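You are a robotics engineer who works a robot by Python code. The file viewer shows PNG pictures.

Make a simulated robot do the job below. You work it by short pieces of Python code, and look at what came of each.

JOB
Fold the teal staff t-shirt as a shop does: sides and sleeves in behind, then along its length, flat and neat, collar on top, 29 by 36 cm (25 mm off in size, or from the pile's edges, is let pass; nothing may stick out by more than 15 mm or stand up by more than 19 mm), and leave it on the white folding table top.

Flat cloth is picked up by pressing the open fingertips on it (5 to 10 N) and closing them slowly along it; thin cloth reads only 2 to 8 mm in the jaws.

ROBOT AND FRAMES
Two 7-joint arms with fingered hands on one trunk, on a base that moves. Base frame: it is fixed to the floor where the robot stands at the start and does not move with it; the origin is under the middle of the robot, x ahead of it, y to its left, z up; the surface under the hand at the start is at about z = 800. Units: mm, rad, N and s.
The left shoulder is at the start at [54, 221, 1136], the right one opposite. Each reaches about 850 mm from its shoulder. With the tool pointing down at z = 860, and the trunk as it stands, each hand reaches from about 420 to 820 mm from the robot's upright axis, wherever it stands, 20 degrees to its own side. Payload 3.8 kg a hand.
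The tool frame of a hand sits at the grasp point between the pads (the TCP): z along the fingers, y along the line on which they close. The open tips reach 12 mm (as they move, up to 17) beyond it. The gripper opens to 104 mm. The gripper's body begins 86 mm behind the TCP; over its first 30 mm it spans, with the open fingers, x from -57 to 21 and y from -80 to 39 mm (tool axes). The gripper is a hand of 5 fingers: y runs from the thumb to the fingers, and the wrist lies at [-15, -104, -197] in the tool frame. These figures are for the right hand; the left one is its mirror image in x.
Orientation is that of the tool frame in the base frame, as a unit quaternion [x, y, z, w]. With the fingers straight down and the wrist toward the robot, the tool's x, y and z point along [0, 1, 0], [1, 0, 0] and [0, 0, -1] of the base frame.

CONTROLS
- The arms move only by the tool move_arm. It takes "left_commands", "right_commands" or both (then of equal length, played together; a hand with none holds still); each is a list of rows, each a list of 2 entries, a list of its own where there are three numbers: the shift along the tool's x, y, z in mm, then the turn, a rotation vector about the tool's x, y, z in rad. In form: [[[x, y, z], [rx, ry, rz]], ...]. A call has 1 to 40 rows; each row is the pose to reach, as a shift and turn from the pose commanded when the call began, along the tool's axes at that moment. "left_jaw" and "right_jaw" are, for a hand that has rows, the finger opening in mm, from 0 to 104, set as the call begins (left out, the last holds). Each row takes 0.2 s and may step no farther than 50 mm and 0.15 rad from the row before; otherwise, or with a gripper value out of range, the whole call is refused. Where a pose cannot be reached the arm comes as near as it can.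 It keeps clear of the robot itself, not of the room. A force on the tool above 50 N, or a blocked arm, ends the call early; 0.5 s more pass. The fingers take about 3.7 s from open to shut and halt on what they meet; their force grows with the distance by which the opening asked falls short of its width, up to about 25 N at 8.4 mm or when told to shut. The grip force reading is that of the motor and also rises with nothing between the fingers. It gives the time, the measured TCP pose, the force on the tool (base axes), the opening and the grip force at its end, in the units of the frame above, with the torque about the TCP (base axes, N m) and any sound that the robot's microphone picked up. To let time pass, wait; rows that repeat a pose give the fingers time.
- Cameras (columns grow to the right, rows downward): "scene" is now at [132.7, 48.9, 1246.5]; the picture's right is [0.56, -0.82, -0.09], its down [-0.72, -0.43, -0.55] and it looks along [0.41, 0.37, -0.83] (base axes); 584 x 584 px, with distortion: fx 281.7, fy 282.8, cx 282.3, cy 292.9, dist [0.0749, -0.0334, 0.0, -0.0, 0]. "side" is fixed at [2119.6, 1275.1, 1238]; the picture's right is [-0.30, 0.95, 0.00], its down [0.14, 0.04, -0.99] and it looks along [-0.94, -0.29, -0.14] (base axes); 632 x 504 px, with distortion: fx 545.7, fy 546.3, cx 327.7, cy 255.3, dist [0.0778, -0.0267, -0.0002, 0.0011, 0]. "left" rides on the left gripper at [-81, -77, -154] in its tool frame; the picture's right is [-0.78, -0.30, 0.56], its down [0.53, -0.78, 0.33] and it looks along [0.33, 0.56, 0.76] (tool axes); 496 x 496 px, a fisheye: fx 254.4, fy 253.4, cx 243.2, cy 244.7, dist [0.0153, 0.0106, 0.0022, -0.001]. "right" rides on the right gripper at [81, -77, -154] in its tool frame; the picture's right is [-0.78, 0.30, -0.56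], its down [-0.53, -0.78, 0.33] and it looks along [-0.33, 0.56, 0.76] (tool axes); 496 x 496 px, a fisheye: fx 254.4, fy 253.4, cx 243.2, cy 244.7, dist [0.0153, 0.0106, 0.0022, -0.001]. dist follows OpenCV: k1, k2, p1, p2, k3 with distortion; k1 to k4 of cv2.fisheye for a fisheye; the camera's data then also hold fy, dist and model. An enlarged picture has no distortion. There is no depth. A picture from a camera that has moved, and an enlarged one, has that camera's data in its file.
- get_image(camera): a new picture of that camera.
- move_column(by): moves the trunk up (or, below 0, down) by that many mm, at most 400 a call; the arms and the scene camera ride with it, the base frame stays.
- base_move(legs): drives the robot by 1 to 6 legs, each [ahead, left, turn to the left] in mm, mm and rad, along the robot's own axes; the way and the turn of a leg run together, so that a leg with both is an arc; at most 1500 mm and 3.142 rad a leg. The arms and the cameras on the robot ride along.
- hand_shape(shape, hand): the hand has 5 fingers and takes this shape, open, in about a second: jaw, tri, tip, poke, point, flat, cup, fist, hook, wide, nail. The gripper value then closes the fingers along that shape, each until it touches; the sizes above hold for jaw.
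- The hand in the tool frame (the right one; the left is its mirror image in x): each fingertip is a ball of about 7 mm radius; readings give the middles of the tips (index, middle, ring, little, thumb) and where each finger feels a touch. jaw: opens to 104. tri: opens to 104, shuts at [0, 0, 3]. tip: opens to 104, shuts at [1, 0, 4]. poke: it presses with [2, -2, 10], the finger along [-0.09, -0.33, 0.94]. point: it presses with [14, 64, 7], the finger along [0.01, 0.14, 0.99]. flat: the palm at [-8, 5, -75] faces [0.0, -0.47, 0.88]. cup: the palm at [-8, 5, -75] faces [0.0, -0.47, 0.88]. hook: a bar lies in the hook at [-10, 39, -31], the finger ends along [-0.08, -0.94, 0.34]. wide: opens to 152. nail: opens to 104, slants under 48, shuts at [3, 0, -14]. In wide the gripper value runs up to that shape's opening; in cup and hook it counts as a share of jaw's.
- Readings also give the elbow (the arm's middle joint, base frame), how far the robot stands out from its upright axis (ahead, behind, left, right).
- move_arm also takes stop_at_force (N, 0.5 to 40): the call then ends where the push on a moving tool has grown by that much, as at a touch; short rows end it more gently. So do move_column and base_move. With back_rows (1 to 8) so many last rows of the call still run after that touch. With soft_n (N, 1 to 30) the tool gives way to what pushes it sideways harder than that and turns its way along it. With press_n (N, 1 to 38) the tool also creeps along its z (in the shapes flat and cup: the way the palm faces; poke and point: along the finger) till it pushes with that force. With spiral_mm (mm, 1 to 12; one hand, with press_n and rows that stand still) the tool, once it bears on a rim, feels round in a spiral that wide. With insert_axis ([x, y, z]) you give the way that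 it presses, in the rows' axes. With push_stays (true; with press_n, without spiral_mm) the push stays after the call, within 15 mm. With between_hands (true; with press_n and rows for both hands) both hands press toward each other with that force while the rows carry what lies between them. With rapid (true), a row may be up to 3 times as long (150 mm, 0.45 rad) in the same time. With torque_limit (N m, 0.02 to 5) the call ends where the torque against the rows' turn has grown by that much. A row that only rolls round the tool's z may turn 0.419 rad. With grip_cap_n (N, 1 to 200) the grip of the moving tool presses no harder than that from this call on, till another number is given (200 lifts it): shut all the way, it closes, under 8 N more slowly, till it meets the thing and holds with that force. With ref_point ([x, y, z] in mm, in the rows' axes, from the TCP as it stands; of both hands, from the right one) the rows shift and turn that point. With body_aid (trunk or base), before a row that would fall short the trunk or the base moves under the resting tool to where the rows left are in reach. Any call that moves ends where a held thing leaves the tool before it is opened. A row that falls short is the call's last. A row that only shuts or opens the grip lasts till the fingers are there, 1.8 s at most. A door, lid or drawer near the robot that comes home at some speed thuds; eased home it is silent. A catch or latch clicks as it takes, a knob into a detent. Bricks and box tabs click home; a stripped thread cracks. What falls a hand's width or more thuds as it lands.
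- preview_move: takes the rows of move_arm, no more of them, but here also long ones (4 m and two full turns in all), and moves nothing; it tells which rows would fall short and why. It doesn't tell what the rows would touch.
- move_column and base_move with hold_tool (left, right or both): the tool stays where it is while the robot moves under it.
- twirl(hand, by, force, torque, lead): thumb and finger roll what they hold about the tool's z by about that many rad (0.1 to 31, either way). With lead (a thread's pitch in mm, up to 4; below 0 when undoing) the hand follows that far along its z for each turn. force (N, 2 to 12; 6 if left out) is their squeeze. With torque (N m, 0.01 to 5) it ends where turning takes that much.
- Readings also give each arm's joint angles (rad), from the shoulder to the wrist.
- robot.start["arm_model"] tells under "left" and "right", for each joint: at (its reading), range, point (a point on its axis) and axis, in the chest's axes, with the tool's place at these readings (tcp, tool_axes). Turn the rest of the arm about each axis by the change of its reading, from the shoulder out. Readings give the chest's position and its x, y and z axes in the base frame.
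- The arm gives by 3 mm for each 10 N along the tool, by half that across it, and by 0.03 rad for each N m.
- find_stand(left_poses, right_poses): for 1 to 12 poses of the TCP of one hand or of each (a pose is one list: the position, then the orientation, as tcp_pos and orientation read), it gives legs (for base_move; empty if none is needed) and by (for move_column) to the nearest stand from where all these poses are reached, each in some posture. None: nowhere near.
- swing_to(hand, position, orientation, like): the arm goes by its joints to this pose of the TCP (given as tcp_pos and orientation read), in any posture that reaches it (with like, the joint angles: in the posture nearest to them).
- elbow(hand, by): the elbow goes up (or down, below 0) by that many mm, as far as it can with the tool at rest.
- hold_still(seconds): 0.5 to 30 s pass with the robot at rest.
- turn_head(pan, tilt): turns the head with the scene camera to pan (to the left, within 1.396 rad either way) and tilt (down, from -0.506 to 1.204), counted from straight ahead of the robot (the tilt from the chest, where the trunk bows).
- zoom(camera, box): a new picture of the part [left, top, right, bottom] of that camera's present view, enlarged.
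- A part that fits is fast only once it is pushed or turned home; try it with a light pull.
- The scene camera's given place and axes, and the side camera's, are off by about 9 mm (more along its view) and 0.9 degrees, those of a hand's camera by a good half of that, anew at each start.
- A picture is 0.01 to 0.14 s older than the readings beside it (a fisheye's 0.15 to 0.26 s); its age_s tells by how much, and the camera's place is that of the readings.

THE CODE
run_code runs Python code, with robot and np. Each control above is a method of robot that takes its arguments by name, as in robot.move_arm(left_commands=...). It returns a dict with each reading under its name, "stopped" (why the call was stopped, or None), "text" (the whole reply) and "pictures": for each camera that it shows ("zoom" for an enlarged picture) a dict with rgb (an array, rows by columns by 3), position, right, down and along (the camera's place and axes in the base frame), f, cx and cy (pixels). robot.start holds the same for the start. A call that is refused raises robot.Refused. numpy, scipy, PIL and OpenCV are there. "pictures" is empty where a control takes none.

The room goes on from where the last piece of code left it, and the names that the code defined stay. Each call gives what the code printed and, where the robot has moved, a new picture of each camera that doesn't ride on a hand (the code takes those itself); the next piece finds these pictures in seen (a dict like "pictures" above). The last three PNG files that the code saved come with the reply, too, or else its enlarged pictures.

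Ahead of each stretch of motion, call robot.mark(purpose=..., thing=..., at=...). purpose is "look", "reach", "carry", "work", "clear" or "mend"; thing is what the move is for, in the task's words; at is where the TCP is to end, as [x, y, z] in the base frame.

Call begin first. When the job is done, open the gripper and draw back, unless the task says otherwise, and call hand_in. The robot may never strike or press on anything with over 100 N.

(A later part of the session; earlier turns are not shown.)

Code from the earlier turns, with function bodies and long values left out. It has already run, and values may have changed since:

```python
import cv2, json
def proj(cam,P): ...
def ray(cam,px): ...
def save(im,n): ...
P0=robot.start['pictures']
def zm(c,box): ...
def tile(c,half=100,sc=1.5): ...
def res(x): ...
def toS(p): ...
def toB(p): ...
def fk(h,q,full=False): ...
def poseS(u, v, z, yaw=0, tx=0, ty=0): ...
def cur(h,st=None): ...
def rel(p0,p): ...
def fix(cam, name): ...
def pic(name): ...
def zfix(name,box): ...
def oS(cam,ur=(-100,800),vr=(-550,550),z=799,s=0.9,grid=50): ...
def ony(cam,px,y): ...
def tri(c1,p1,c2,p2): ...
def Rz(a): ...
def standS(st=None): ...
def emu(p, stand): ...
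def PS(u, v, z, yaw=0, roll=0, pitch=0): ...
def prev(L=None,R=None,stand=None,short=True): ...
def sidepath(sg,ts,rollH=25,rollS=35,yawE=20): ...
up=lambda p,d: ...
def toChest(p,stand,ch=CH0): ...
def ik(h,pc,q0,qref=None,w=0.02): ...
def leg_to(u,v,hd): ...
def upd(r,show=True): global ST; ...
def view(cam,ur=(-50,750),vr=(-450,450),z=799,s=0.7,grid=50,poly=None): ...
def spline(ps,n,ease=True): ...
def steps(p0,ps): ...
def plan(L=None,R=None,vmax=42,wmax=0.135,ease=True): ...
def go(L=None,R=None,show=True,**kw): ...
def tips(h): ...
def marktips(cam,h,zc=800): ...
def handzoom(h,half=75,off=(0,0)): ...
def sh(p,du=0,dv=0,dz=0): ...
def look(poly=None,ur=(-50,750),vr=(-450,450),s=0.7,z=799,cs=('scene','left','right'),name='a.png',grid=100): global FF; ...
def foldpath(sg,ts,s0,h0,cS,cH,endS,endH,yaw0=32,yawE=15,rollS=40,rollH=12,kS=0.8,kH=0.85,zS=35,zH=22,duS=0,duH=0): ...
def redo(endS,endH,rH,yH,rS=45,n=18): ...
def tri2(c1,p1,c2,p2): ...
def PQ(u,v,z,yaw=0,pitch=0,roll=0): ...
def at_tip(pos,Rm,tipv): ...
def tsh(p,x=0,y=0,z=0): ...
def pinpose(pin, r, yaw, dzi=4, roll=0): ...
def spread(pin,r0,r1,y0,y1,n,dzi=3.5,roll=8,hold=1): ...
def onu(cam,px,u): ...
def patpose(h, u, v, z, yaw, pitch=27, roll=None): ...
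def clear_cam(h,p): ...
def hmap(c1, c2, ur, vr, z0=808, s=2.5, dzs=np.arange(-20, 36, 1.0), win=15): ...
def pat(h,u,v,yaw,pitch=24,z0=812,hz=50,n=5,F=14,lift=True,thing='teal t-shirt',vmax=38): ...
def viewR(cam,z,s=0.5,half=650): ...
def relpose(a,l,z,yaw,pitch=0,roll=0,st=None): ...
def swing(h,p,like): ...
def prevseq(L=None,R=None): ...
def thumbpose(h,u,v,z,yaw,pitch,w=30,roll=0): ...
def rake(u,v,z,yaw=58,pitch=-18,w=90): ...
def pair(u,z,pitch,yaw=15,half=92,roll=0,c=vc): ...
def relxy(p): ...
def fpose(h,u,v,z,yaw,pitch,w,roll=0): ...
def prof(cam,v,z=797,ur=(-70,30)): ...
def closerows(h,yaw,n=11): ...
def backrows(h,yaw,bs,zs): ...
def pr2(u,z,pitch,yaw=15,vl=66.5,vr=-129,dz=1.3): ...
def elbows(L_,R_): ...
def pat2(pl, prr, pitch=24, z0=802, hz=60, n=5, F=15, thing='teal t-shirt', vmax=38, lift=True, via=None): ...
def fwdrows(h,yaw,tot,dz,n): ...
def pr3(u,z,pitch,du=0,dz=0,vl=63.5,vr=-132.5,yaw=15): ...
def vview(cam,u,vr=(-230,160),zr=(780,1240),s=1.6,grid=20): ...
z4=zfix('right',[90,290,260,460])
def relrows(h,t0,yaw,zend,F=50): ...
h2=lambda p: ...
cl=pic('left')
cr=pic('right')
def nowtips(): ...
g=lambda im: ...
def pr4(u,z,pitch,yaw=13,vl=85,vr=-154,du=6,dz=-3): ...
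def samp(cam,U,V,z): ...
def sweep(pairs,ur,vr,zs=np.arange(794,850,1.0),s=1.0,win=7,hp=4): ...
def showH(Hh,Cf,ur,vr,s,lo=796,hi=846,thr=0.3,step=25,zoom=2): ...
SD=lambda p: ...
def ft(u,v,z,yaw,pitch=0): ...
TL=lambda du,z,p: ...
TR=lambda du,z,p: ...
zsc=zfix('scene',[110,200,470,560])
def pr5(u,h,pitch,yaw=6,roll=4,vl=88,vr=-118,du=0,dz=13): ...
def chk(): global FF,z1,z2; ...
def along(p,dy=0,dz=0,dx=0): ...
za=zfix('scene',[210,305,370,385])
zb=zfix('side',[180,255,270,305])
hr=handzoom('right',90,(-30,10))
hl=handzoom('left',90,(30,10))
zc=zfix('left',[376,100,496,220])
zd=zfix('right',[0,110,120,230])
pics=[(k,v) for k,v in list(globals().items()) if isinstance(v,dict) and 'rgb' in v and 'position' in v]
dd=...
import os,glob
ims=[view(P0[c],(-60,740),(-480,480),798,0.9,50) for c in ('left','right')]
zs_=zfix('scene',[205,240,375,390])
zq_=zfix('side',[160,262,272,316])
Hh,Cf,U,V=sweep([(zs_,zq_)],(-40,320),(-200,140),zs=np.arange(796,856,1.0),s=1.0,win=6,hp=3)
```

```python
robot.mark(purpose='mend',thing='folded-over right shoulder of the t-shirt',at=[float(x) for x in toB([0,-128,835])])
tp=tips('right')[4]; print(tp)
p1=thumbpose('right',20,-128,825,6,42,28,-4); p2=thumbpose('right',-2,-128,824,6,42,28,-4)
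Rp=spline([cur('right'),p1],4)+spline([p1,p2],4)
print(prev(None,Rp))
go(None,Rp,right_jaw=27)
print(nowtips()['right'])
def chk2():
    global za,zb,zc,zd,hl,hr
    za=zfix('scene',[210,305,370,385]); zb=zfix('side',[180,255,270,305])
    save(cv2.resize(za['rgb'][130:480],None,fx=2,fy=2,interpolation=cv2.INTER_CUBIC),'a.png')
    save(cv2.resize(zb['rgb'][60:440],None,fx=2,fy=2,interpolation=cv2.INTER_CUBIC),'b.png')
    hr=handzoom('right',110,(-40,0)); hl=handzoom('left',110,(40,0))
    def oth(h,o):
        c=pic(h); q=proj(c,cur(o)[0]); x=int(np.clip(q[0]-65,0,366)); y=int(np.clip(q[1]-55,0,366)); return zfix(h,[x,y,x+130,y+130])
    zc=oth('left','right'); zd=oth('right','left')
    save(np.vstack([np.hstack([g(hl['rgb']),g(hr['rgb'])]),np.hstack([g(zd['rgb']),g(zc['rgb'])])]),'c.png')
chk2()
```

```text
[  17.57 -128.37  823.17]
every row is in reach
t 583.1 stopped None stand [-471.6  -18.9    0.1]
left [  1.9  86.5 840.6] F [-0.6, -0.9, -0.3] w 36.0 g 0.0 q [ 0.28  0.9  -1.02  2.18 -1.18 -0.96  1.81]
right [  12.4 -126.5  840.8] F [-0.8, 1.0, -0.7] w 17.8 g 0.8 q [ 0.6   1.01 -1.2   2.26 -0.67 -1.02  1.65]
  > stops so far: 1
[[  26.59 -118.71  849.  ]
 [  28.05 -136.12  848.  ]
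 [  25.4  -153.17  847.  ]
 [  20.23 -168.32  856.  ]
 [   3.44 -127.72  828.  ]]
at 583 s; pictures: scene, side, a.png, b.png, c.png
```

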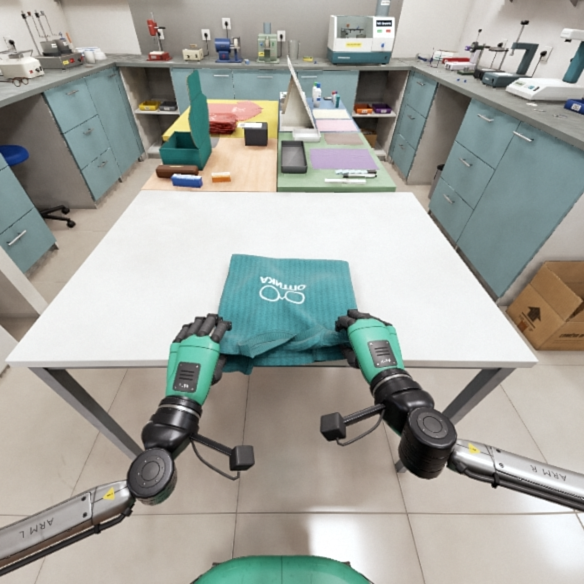

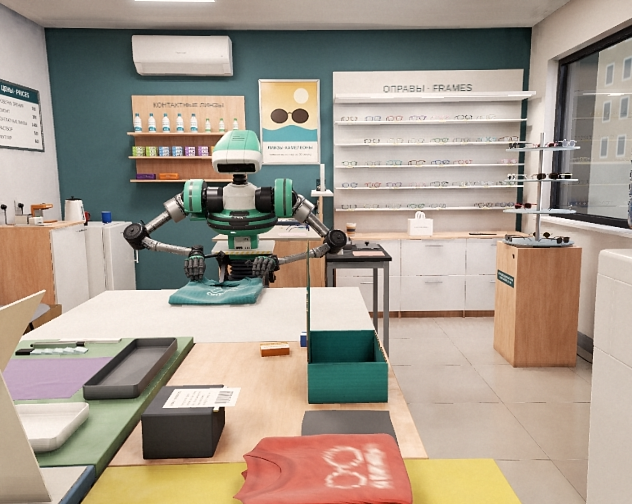

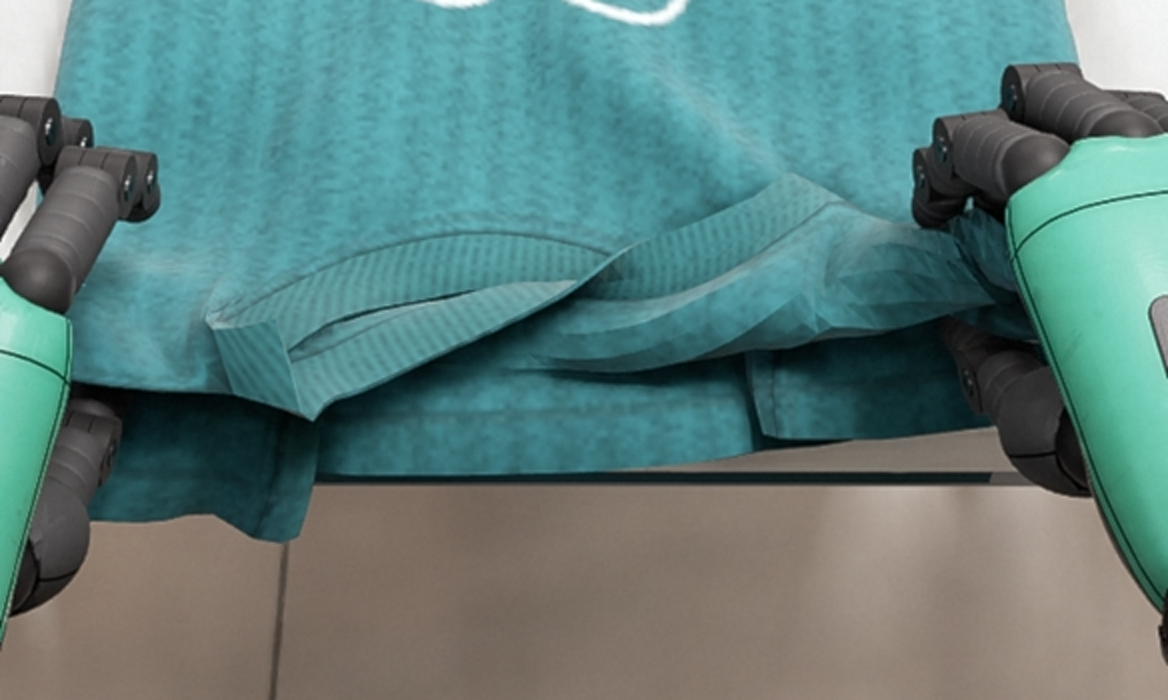

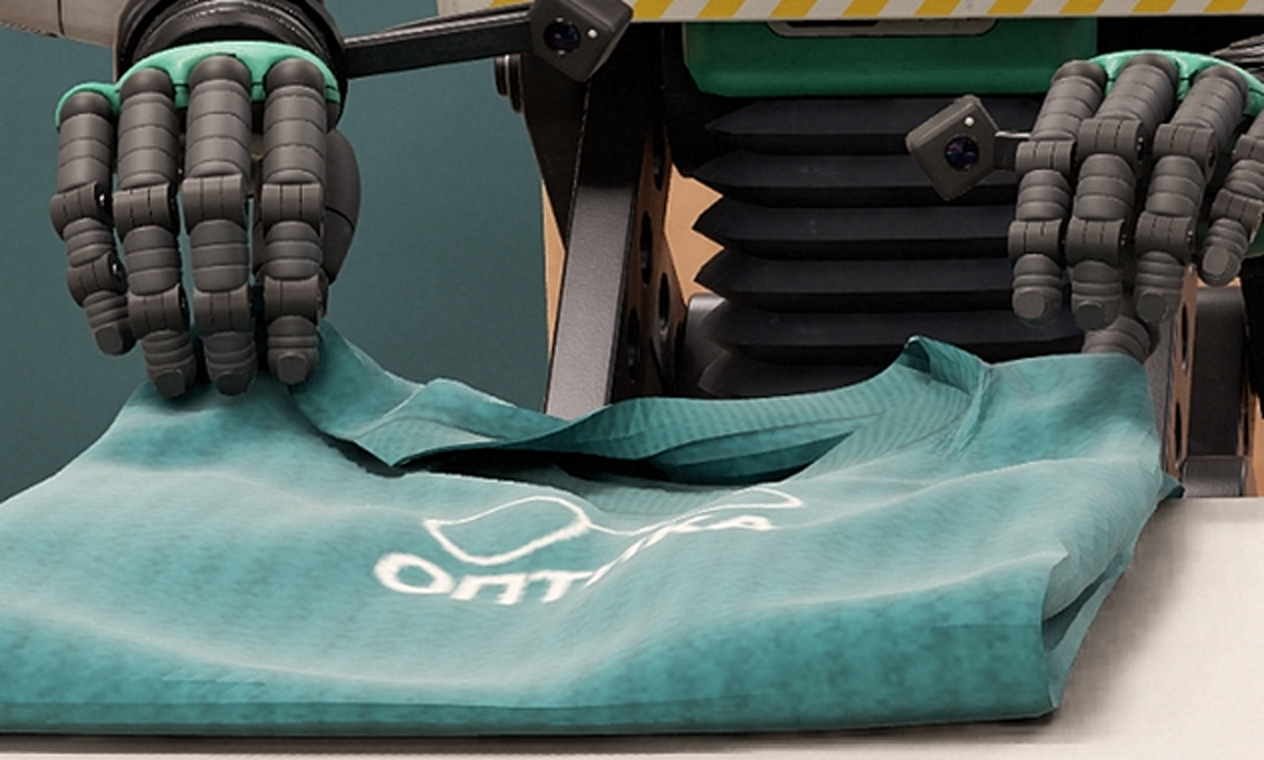

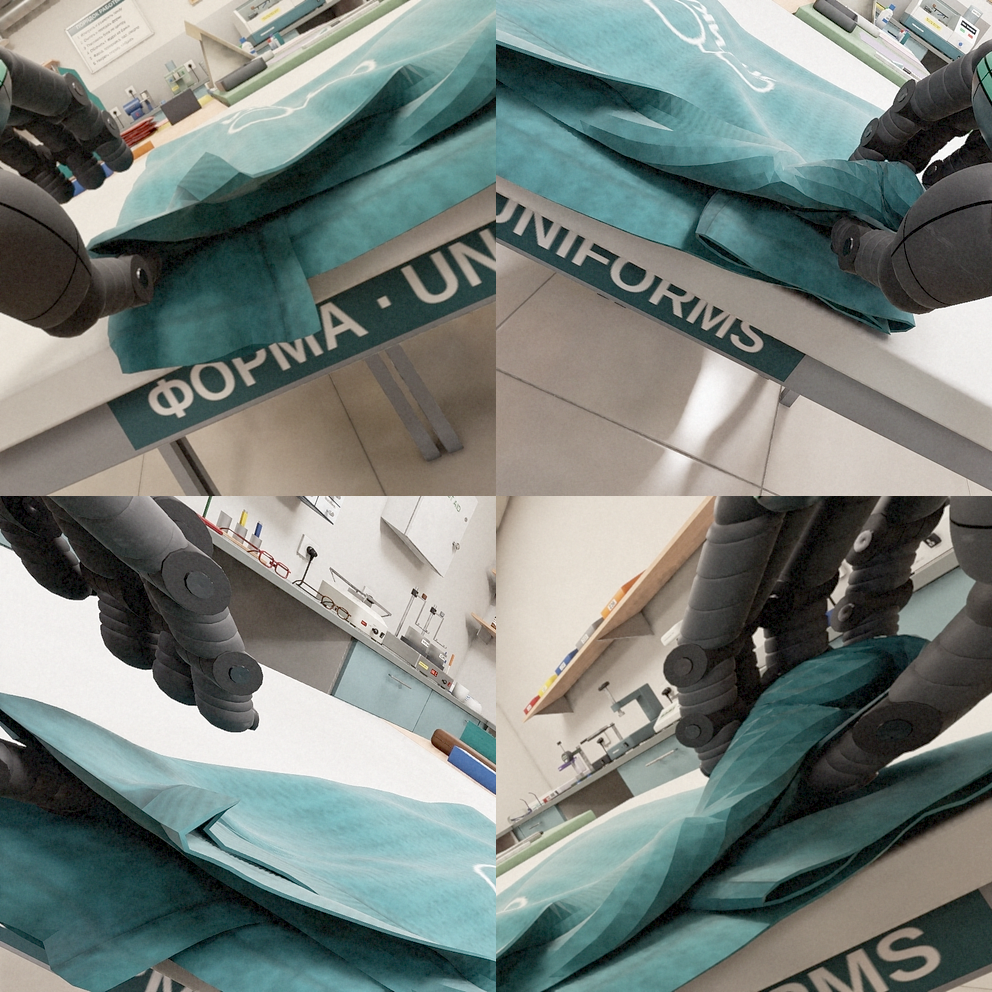

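```python
q1=fpose('right',8,-127,845,6,42,36,-4); q2=fpose('right',-16,-127,838,6,42,50,-4)
Rp=spline([cur('right'),q1,q2],7)
print(prev(None,Rp))
go(None,Rp,right_jaw=48)
print(nowtips()['right'])
chk2()
```

```text
every row is in reach
t 585.0 stopped None stand [-471.6  -19.     0.1]
left [  1.8  86.5 840.7] F [-0.6, -1.0, -0.3] w 36.0 g 0.1 q [ 0.28  0.9  -1.02  2.18 -1.18 -0.96  1.81]
right [ -42.5 -127.4  819.4] F [-0.7, 1.0, -0.4] w 46.9 g 0.1 q [ 0.46  1.05 -1.26  2.34 -0.86 -1.09  1.72]
  > stops so far: 1
[[ -18.   -119.35  837.  ]
 [ -15.27 -136.13  837.  ]
 [ -15.71 -152.88  839.  ]
 [ -19.93 -168.35  848.  ]
 [ -63.93 -130.09  796.  ]]
at 585 s; pictures: scene, side, a.png, b.png, c.png
```

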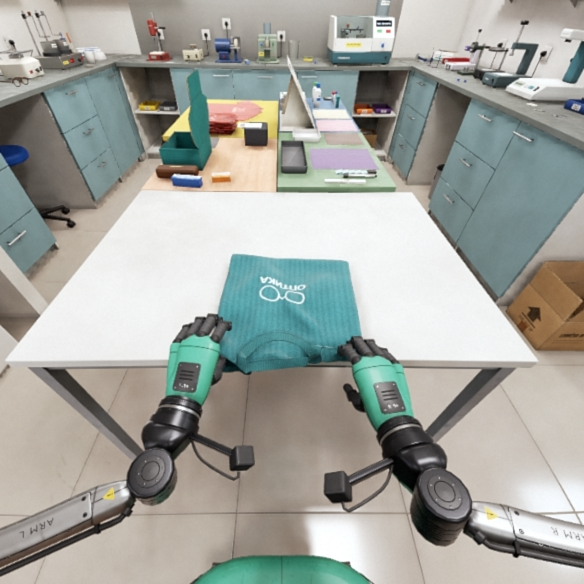

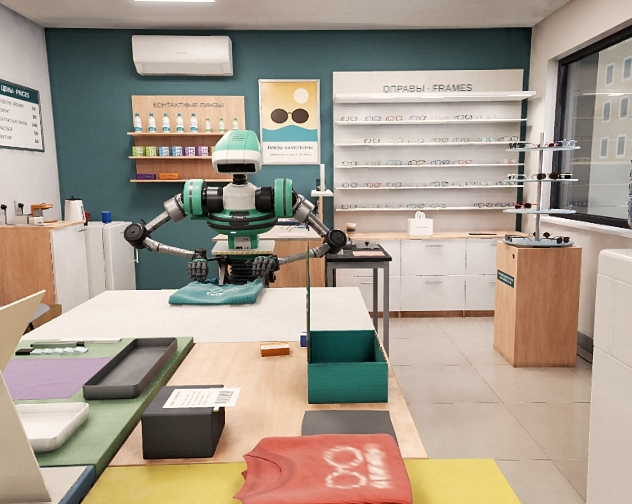

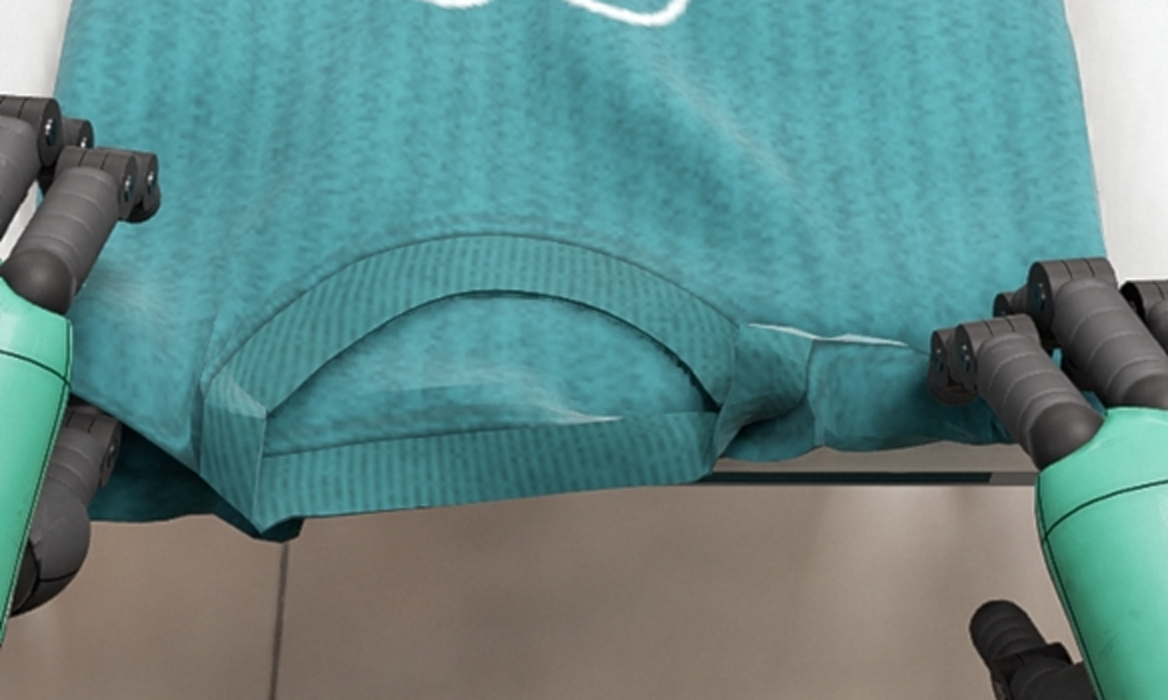

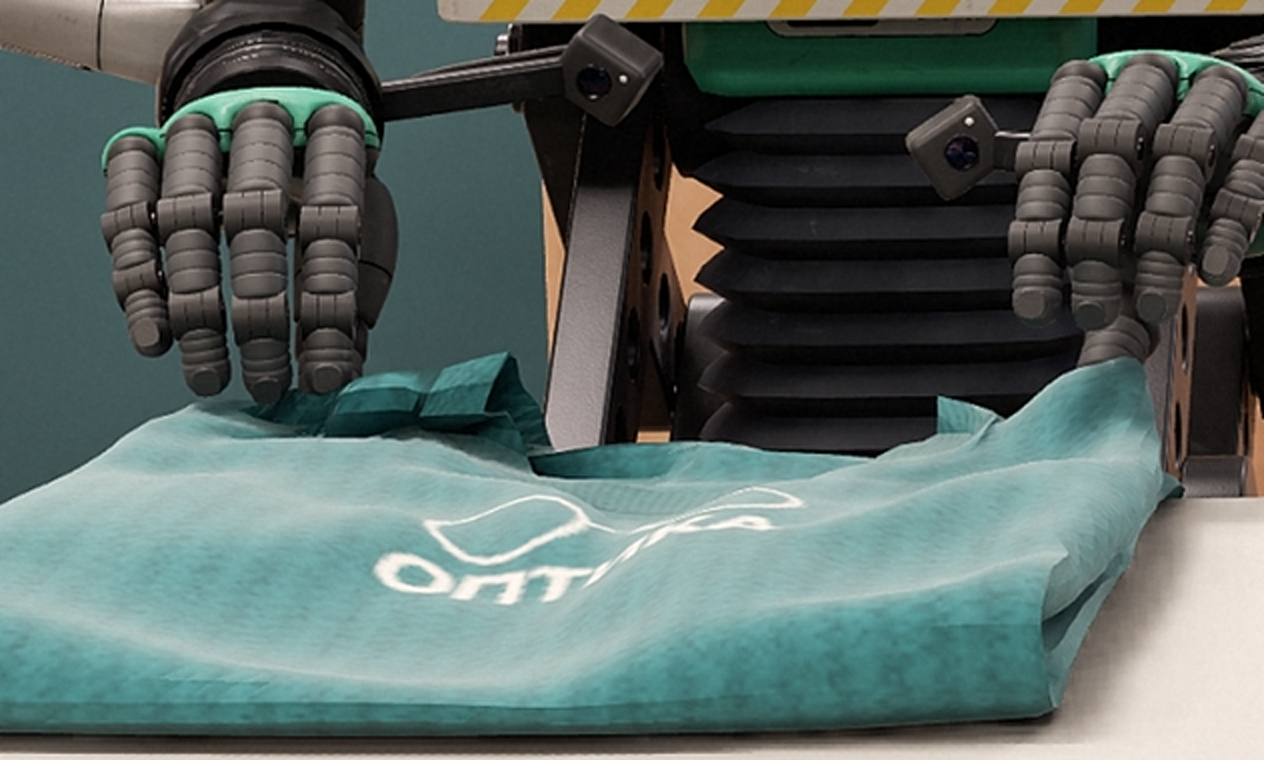

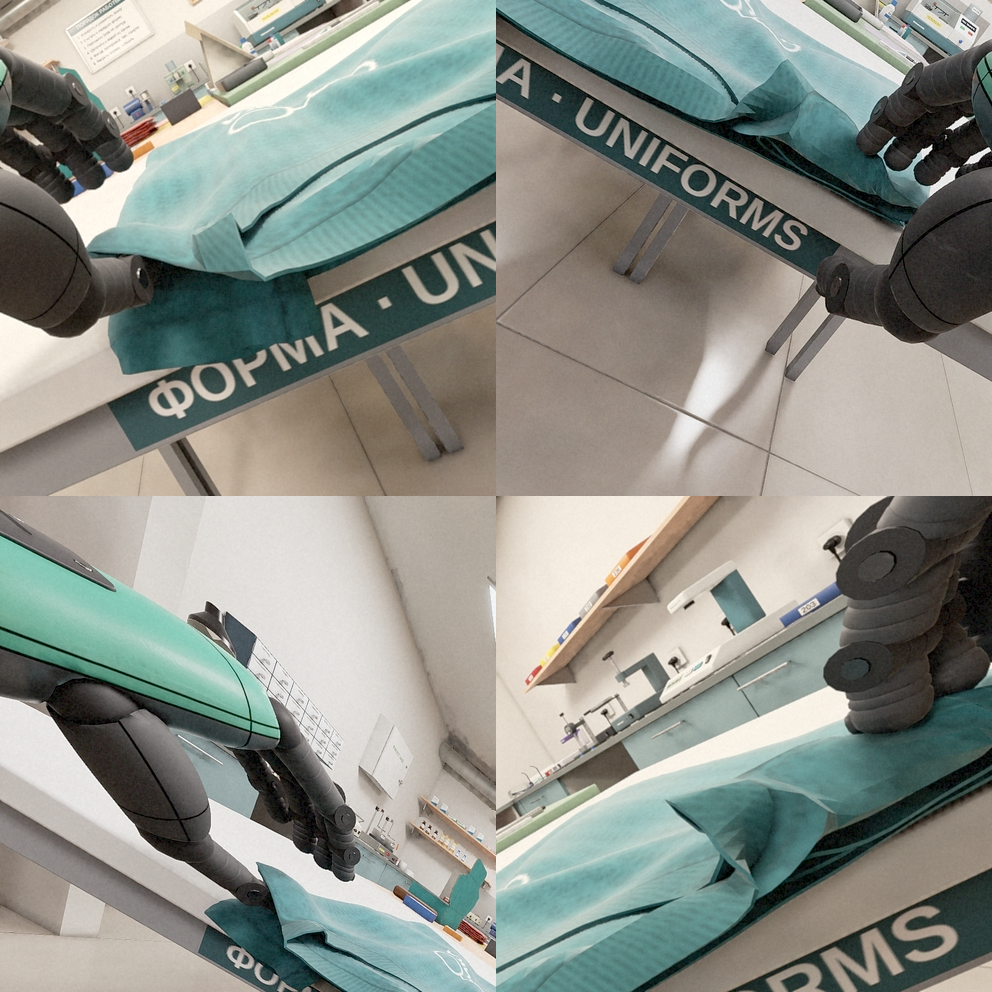

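```python
A=lambda x,y:np.array([x/2,y/2+130]); B=lambda x,y:np.array([x/2,y/2+60]); Cq=lambda x,y:np.array([x-496,y-496]); Dq=lambda x,y:np.array([x,y-496]); Hr=lambda x,y:np.array([x-496,y]); Hl=lambda x,y:np.array([x,y])
for n,a,b in [('R tip',(745,324),(507,353)),('R junction',(812,340),(420,374)),('R sh edge',(925,347),(330,392)),('L tip',(267,413),(938,398))]:
    print(n,tri2(za,A(*a),zb,B(*b)))
print('R tip h',tri2(hr,Hr(789,63),zc,Cq(666,801)),tri2(za,A(745,324),hr,Hr(789,63)),tri2(za,A(745,324),zc,Cq(666,801)))
print('R junc h',tri2(za,A(812,340),hr,Hr(810,91)),tri2(za,A(812,340),zc,Cq(748,778)))
print('R crest',tri2(za,A(820,447),hr,Hr(780,137)),tri2(za,A(820,447),zc,Cq(826,833)))
print('L tip',tri2(za,A(267,413),hl,Hl(233,215)),'L back corner',tri2(za,A(261,531),hl,Hl(266,280)),'L junc',tri2(za,A(197,462),hl,Hl(203,262)))
print('L sh corner',tri2(zb,B(1138,357),hl,Hl(90,240)), tri2(zd,Dq(258,862),hl,Hl(90,240)))
print('flap corner',tri2(za,A(300,541),hl,Hl(320,345)))
zr_=zfix('right',[215,195,325,305]); zl_=zfix('left',[175,215,275,315])
save(np.hstack([g(cv2.resize(zl_['rgb'],(900,900))),g(cv2.resize(zr_['rgb'],(900,900)))]),'a.png')
```

```text
R tip (array([ -5.7, -67.5, 840.8]), np.float64(1.4))
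R junction (array([ -4.8, -88.4, 834.5]), np.float64(5.8))
R sh edge (array([  -4.4, -115.6,  830.1]), np.float64(1.9))
L tip (array([-20.2,  51. , 823.4]), np.float64(1.3))
R tip h (array([-21.3, -67. , 843.7]), np.float64(2.4)) (array([ -6.3, -67.1, 841.7]), np.float64(1.8)) (array([ -9. , -70.8, 841.8]), np.float64(7.5))
R junc h (array([ -7.3, -83.3, 836.3]), np.float64(3.6)) (array([-12.3, -89. , 836.8]), np.float64(11.9))
R crest (array([-25.4, -84.3, 816. ]), np.float64(6.2)) (array([-26.2, -90.1, 813.4]), np.float64(7.0))
L tip (array([-18.2,  48.4, 820.2]), np.float64(4.7)) L back corner (array([-41.7,  48.9, 804.2]), np.float64(5.1)) L junc (array([-27.4,  65.6, 813.1]), np.float64(4.7))
L sh corner (array([ -1. , 108. , 836.2]), np.float64(6.0)) (array([-31.8,  93.6, 841.4]), np.float64(2.2))
flap corner (array([-22.8,  44.6, 766.4]), np.float64(2.2))
at 585 s; pictures: a.png
```

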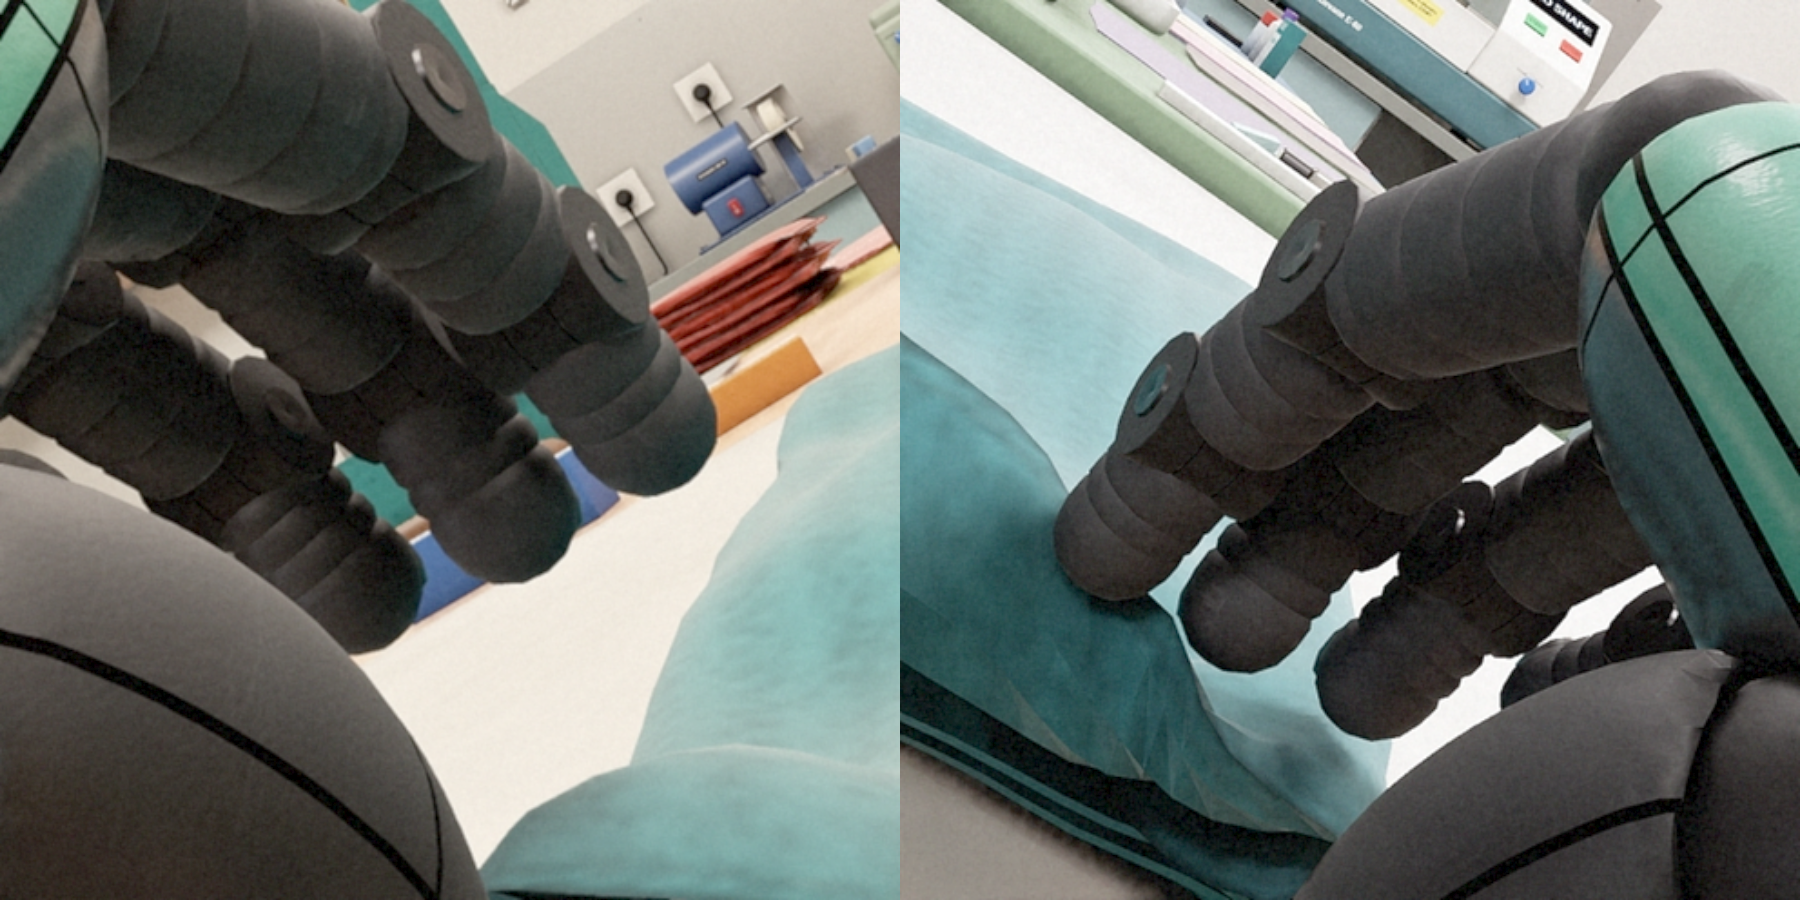

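```python
q1=fpose('right',-14,-124,850,6,38,50,-4); q2=fpose('right',12,-112,848,6,32,56,-4)
Rp=spline([cur('right'),q1,q2],5)
print(prev(None,Rp))
go(None,Rp,right_jaw=56)
print(nowtips()['right'])
chk2()
```

```text
every row is in reach
t 587.2 stopped None stand [-471.6  -18.9    0.1]
left [  1.9  86.6 840.7] F [-0.7, -1.1, -0.3] w 36.0 g 0.1 q [ 0.28  0.9  -1.02  2.18 -1.18 -0.96  1.81]
right [ -19.9 -114.   832.2] F [-0.8, 1.1, -0.8] w 54.6 g 0.1 q [ 0.58  0.99 -1.18  2.36 -0.44 -1.12  1.49]
  > stops so far: 1
[[  10.57 -103.74  848.  ]
 [  13.3  -120.52  847.  ]
 [  13.49 -138.54  850.  ]
 [  11.16 -154.66  860.  ]
 [ -48.66 -116.29  811.  ]]
at 588 s; pictures: scene, side, a.png, b.png, c.png
```

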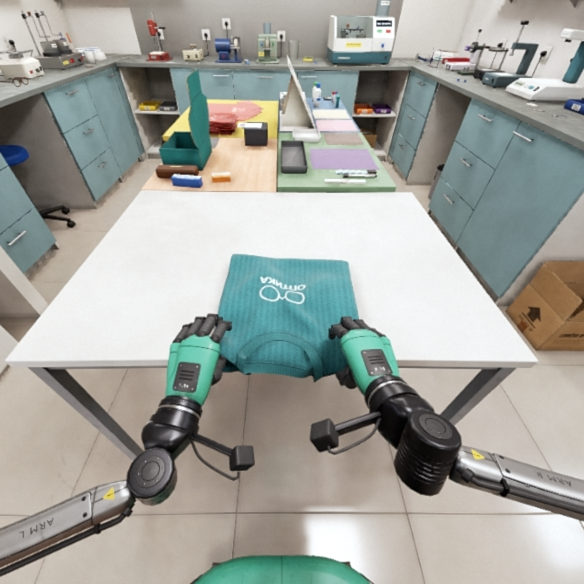

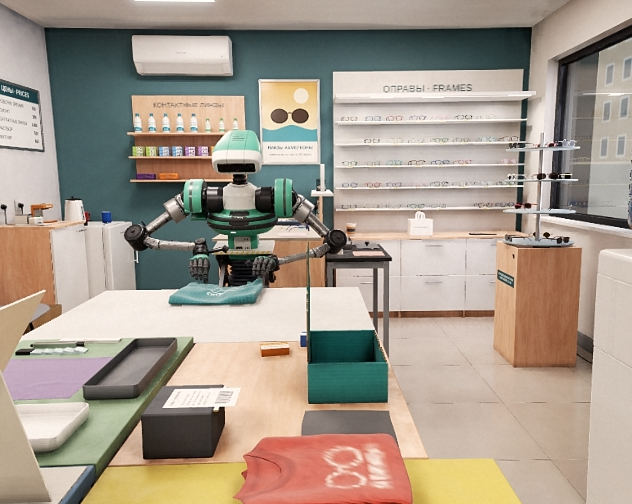

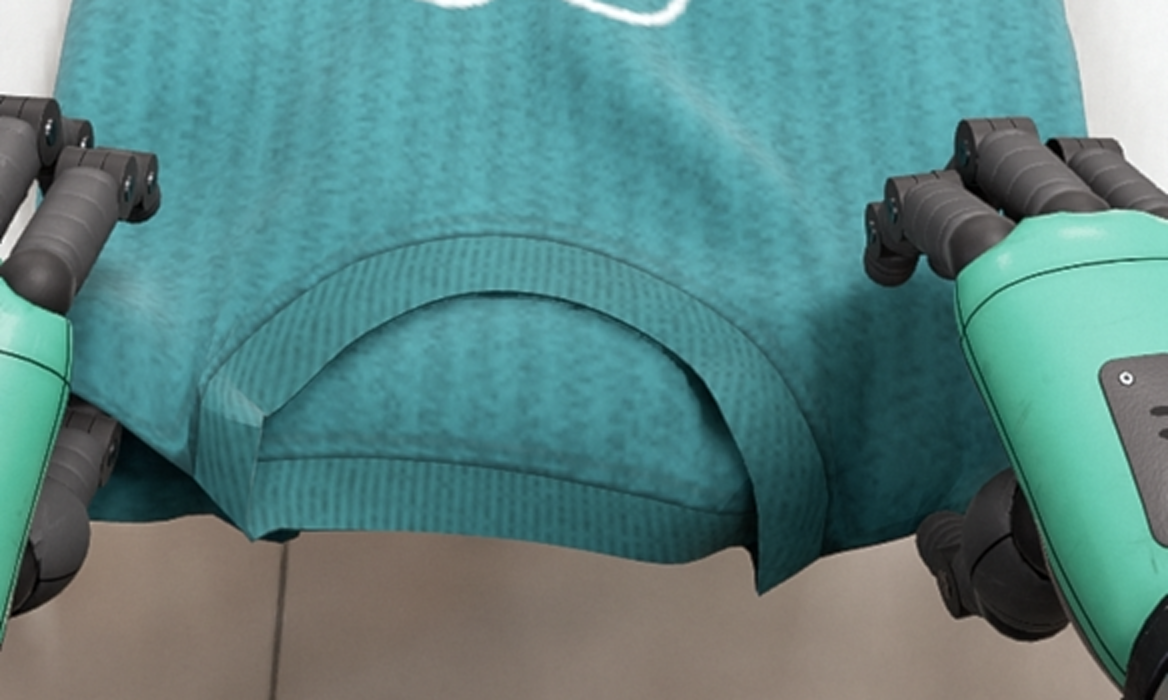

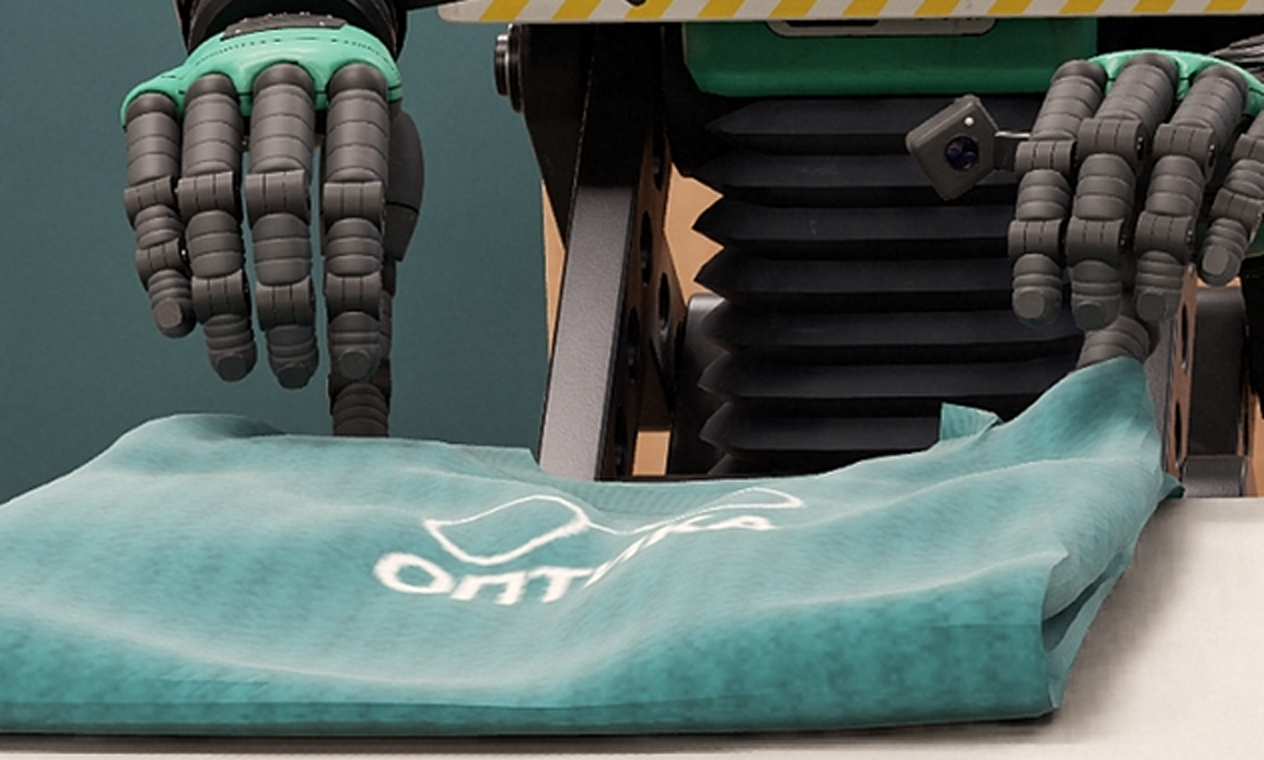

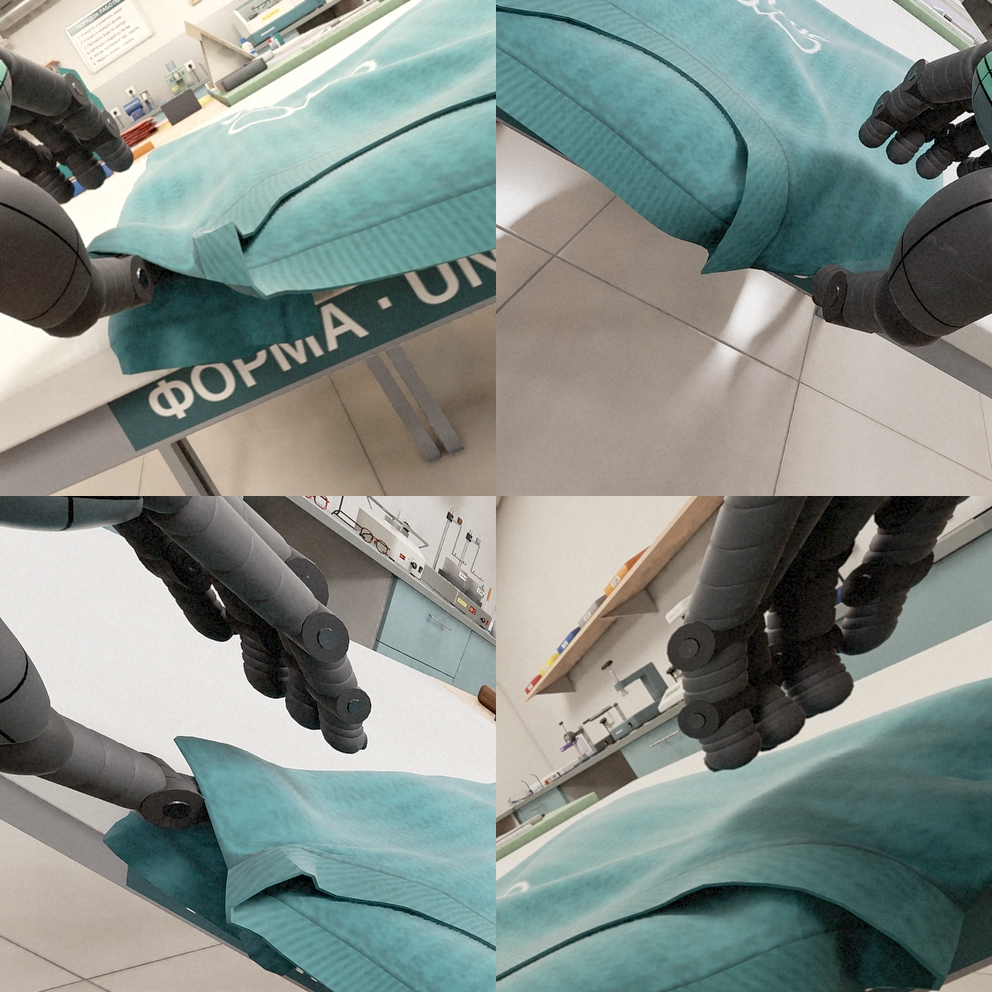

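```python
print('R tip',tri2(za,A(760,596),hr,Hr(701,274)),'R junc',tri2(za,A(823,556),hr,Hr(755,268)))
print('L tip',tri2(za,A(253,541),hl,Hl(268,296)),tri2(za,A(253,541),zd,Dq(233,926)),'L junc',tri2(za,A(195,475),hl,Hl(203,268)),tri2(za,A(195,475),zd,Dq(228,868)))
print('L corner',tri2(zb,B(1140,357),zd,Dq(176,738)),tri2(zd,Dq(176,738),hl,Hl(88,248)))
print('neck seam bottom',tri2(za,A(500,234),hr,Hr(668,22)))
zr_=zfix('right',[200,215,360,375]); zs_=zfix('scene',[300,335,370,395])
save(np.hstack([g(cv2.resize(zr_['rgb'],(900,900))),g(cv2.resize(zs_['rgb'],(900,900)))]),'a.png')
save(np.hstack([view(c,(-90,110),(-200,140),805,2.5,20) for c in (za,hr)]),'b.png')
print(nowtips())
```

```text
R tip (array([-44.8, -72.6, 777.4]), np.float64(3.1)) R junc (array([-38.1, -89.2, 786.4]), np.float64(1.6))
L tip (array([-41.5,  51.2, 799.2]), np.float64(5.5)) (array([-45.7,  53.3, 805.7]), np.float64(1.1)) L junc (array([-30.5,  66. , 812.2]), np.float64(4.5)) (array([-34.4,  67.9, 816.5]), np.float64(2.1))
L corner (array([-15.3, 110. , 836. ]), np.float64(1.5)) (array([-23.3, 100.5, 838.7]), np.float64(5.6))
neck seam bottom (array([ 24.8,  -1.8, 831.9]), np.float64(12.8))
{'left': array([[ 17.54,  77.73, 858.  ],
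       [ 20.19,  94.79, 858.  ],
       [ 20.95, 112.49, 859.  ],
       [ 13.79, 128.67, 867.  ],
       [ -9.91,  87.1 , 818.  ]]), 'right': array([[  10.57, -103.74,  848.  ],
       [  13.3 , -120.52,  847.  ],
       [  13.49, -138.54,  850.  ],
       [  11.16, -154.66,  860.  ],
       [ -48.66, -116.29,  811.  ]])}
at 588 s; pictures: scene, side, a.png, b.png
```

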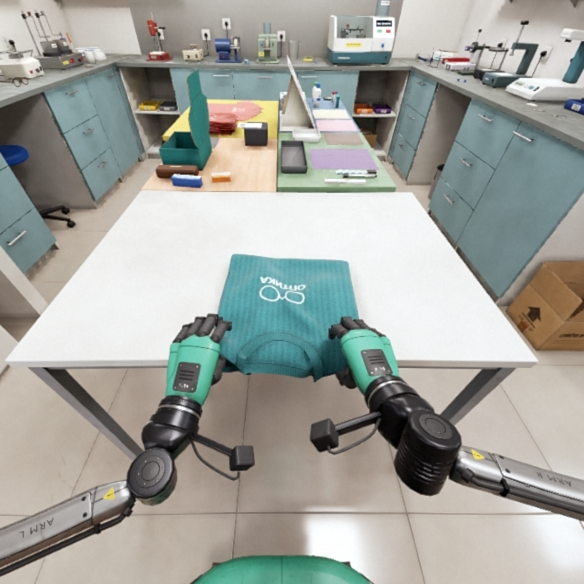

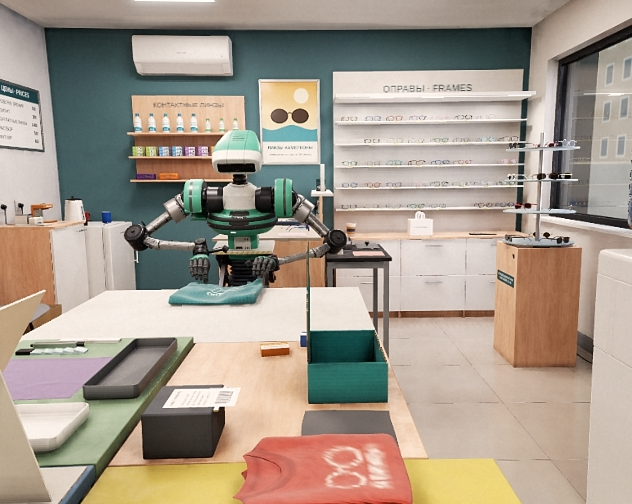

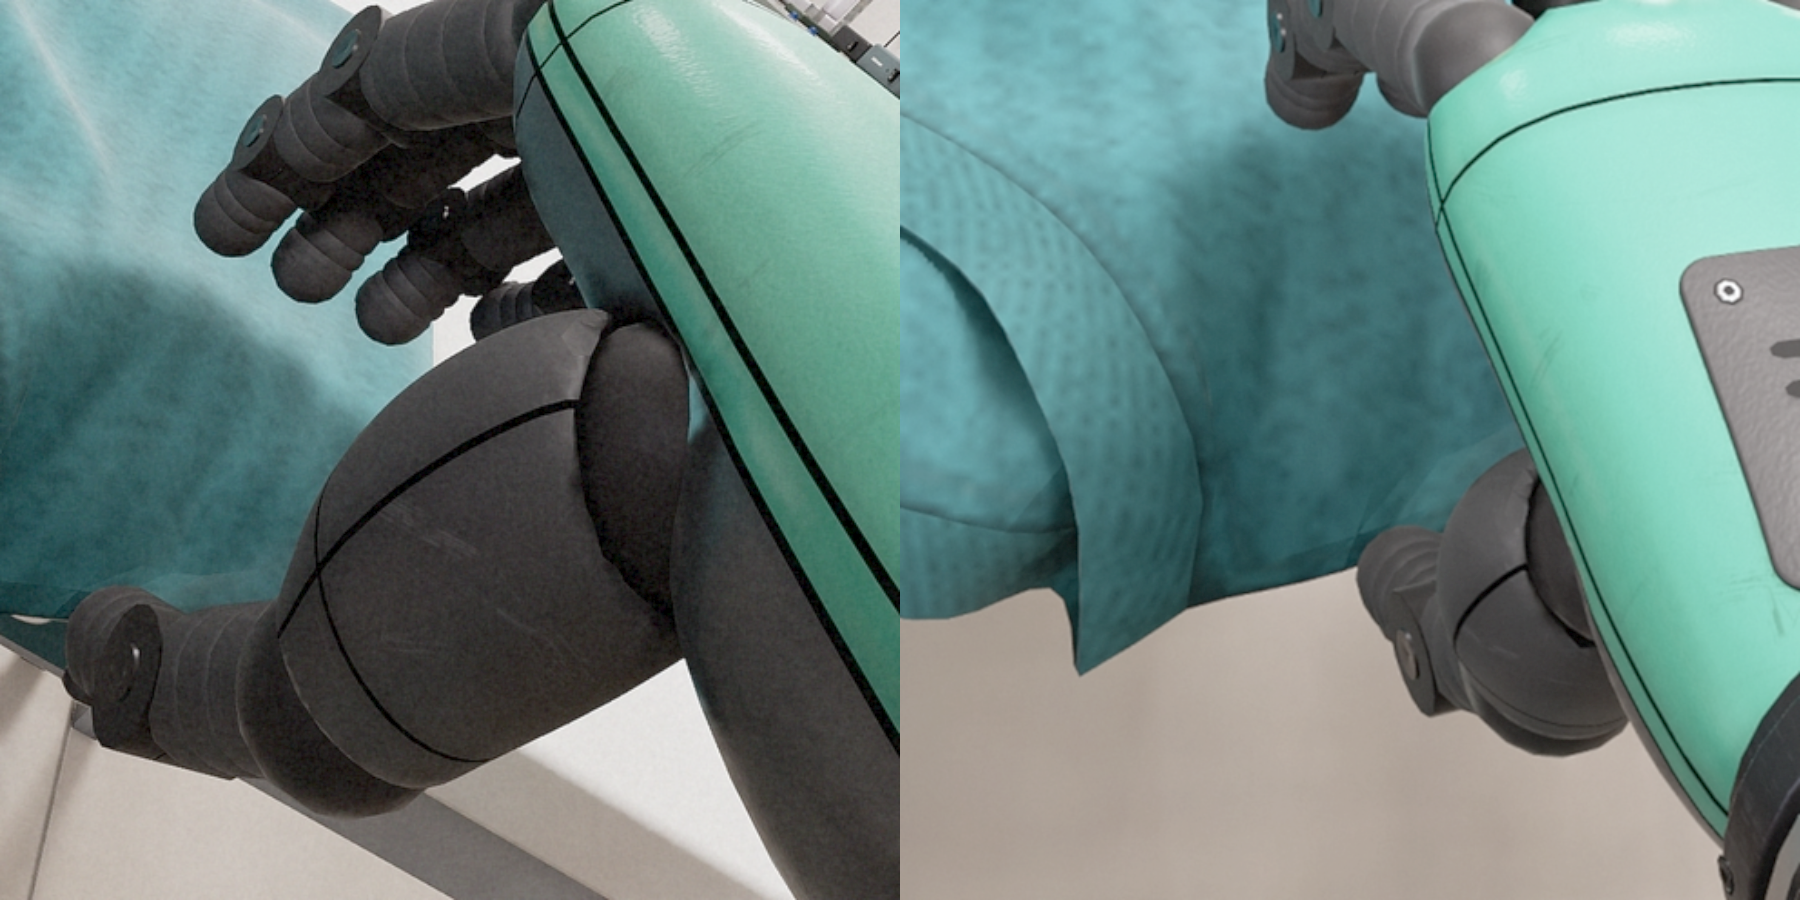

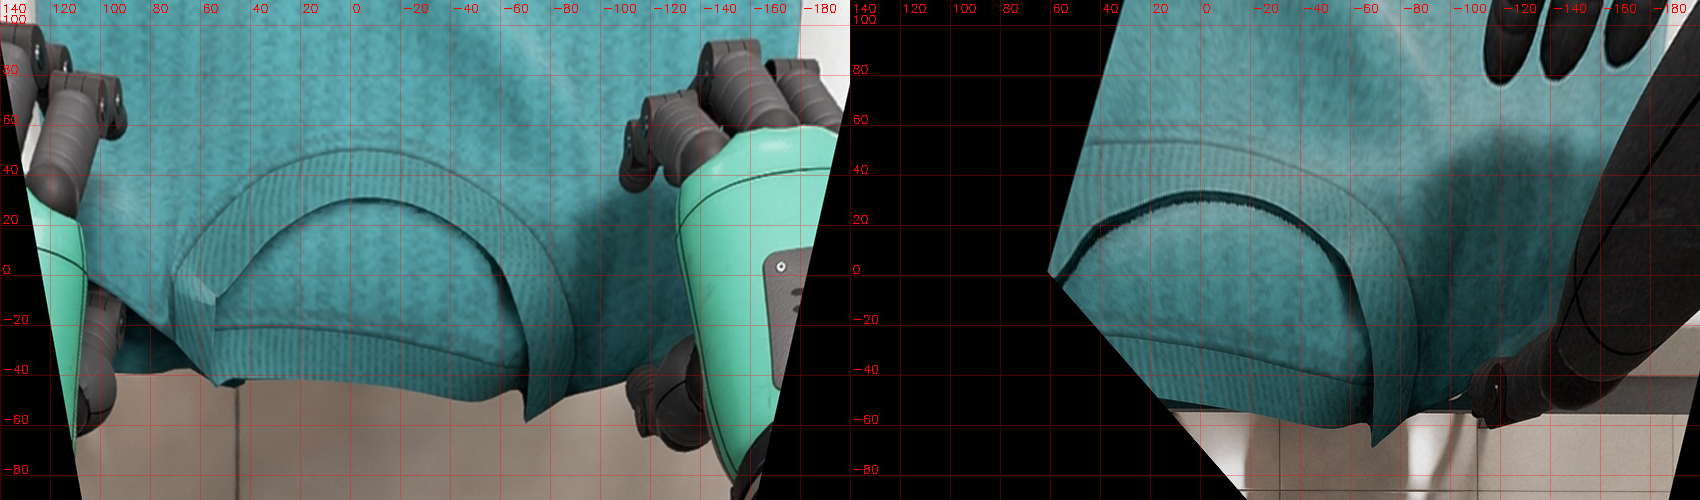

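```python
robot.mark(purpose='reach',thing='t-shirt shoulders',at=[float(x) for x in toB([0,-140,838])])
w=64
way=[thumbpose('right',-54,-130,796,6,48,w,-4),thumbpose('right',-44,-139,785,6,57,w,-4),thumbpose('right',-24,-141,786,6,58,w,-4),thumbpose('right',-18,-141,800,6,58,w,-4),thumbpose('right',-16,-141,816,6,56,w,-4)]
_,Rp=plan(None,way,vmax=9,wmax=0.09)
print(len(Rp),prev(None,Rp))
for p in way: print(toS(p[0]+p[1]@np.array([-11,w/2+7,4])).round())
go(None,Rp,right_jaw=w,stop_at_force=8)
print(nowtips()['right'])
chk2()
```

```text
28 every row is in reach
[   1. -135.  853.]
[   2. -145.  850.]
[  20. -147.  852.]
[  26. -147.  866.]
[  31. -147.  880.]
t 594.0 stopped None stand [-471.6  -18.9    0.1]
left [  1.8  86.5 840.7] F [-0.7, -0.9, -0.1] w 36.0 g 0.0 q [ 0.28  0.9  -1.02  2.17 -1.18 -0.96  1.82]
right [   3.7 -138.6  851. ] F [-1.2, 1.1, -0.8] w 63.7 g 0.1 q [ 0.5   1.03 -1.24  2.2  -1.13 -1.05  1.91]
  > stops so far: 1
[[  28.09 -129.79  881.  ]
 [  30.82 -146.57  881.  ]
 [  30.39 -163.33  883.  ]
 [  23.63 -180.04  890.  ]
 [ -15.62 -140.24  816.  ]]
at 594 s; pictures: scene, side, a.png, b.png, c.png
```

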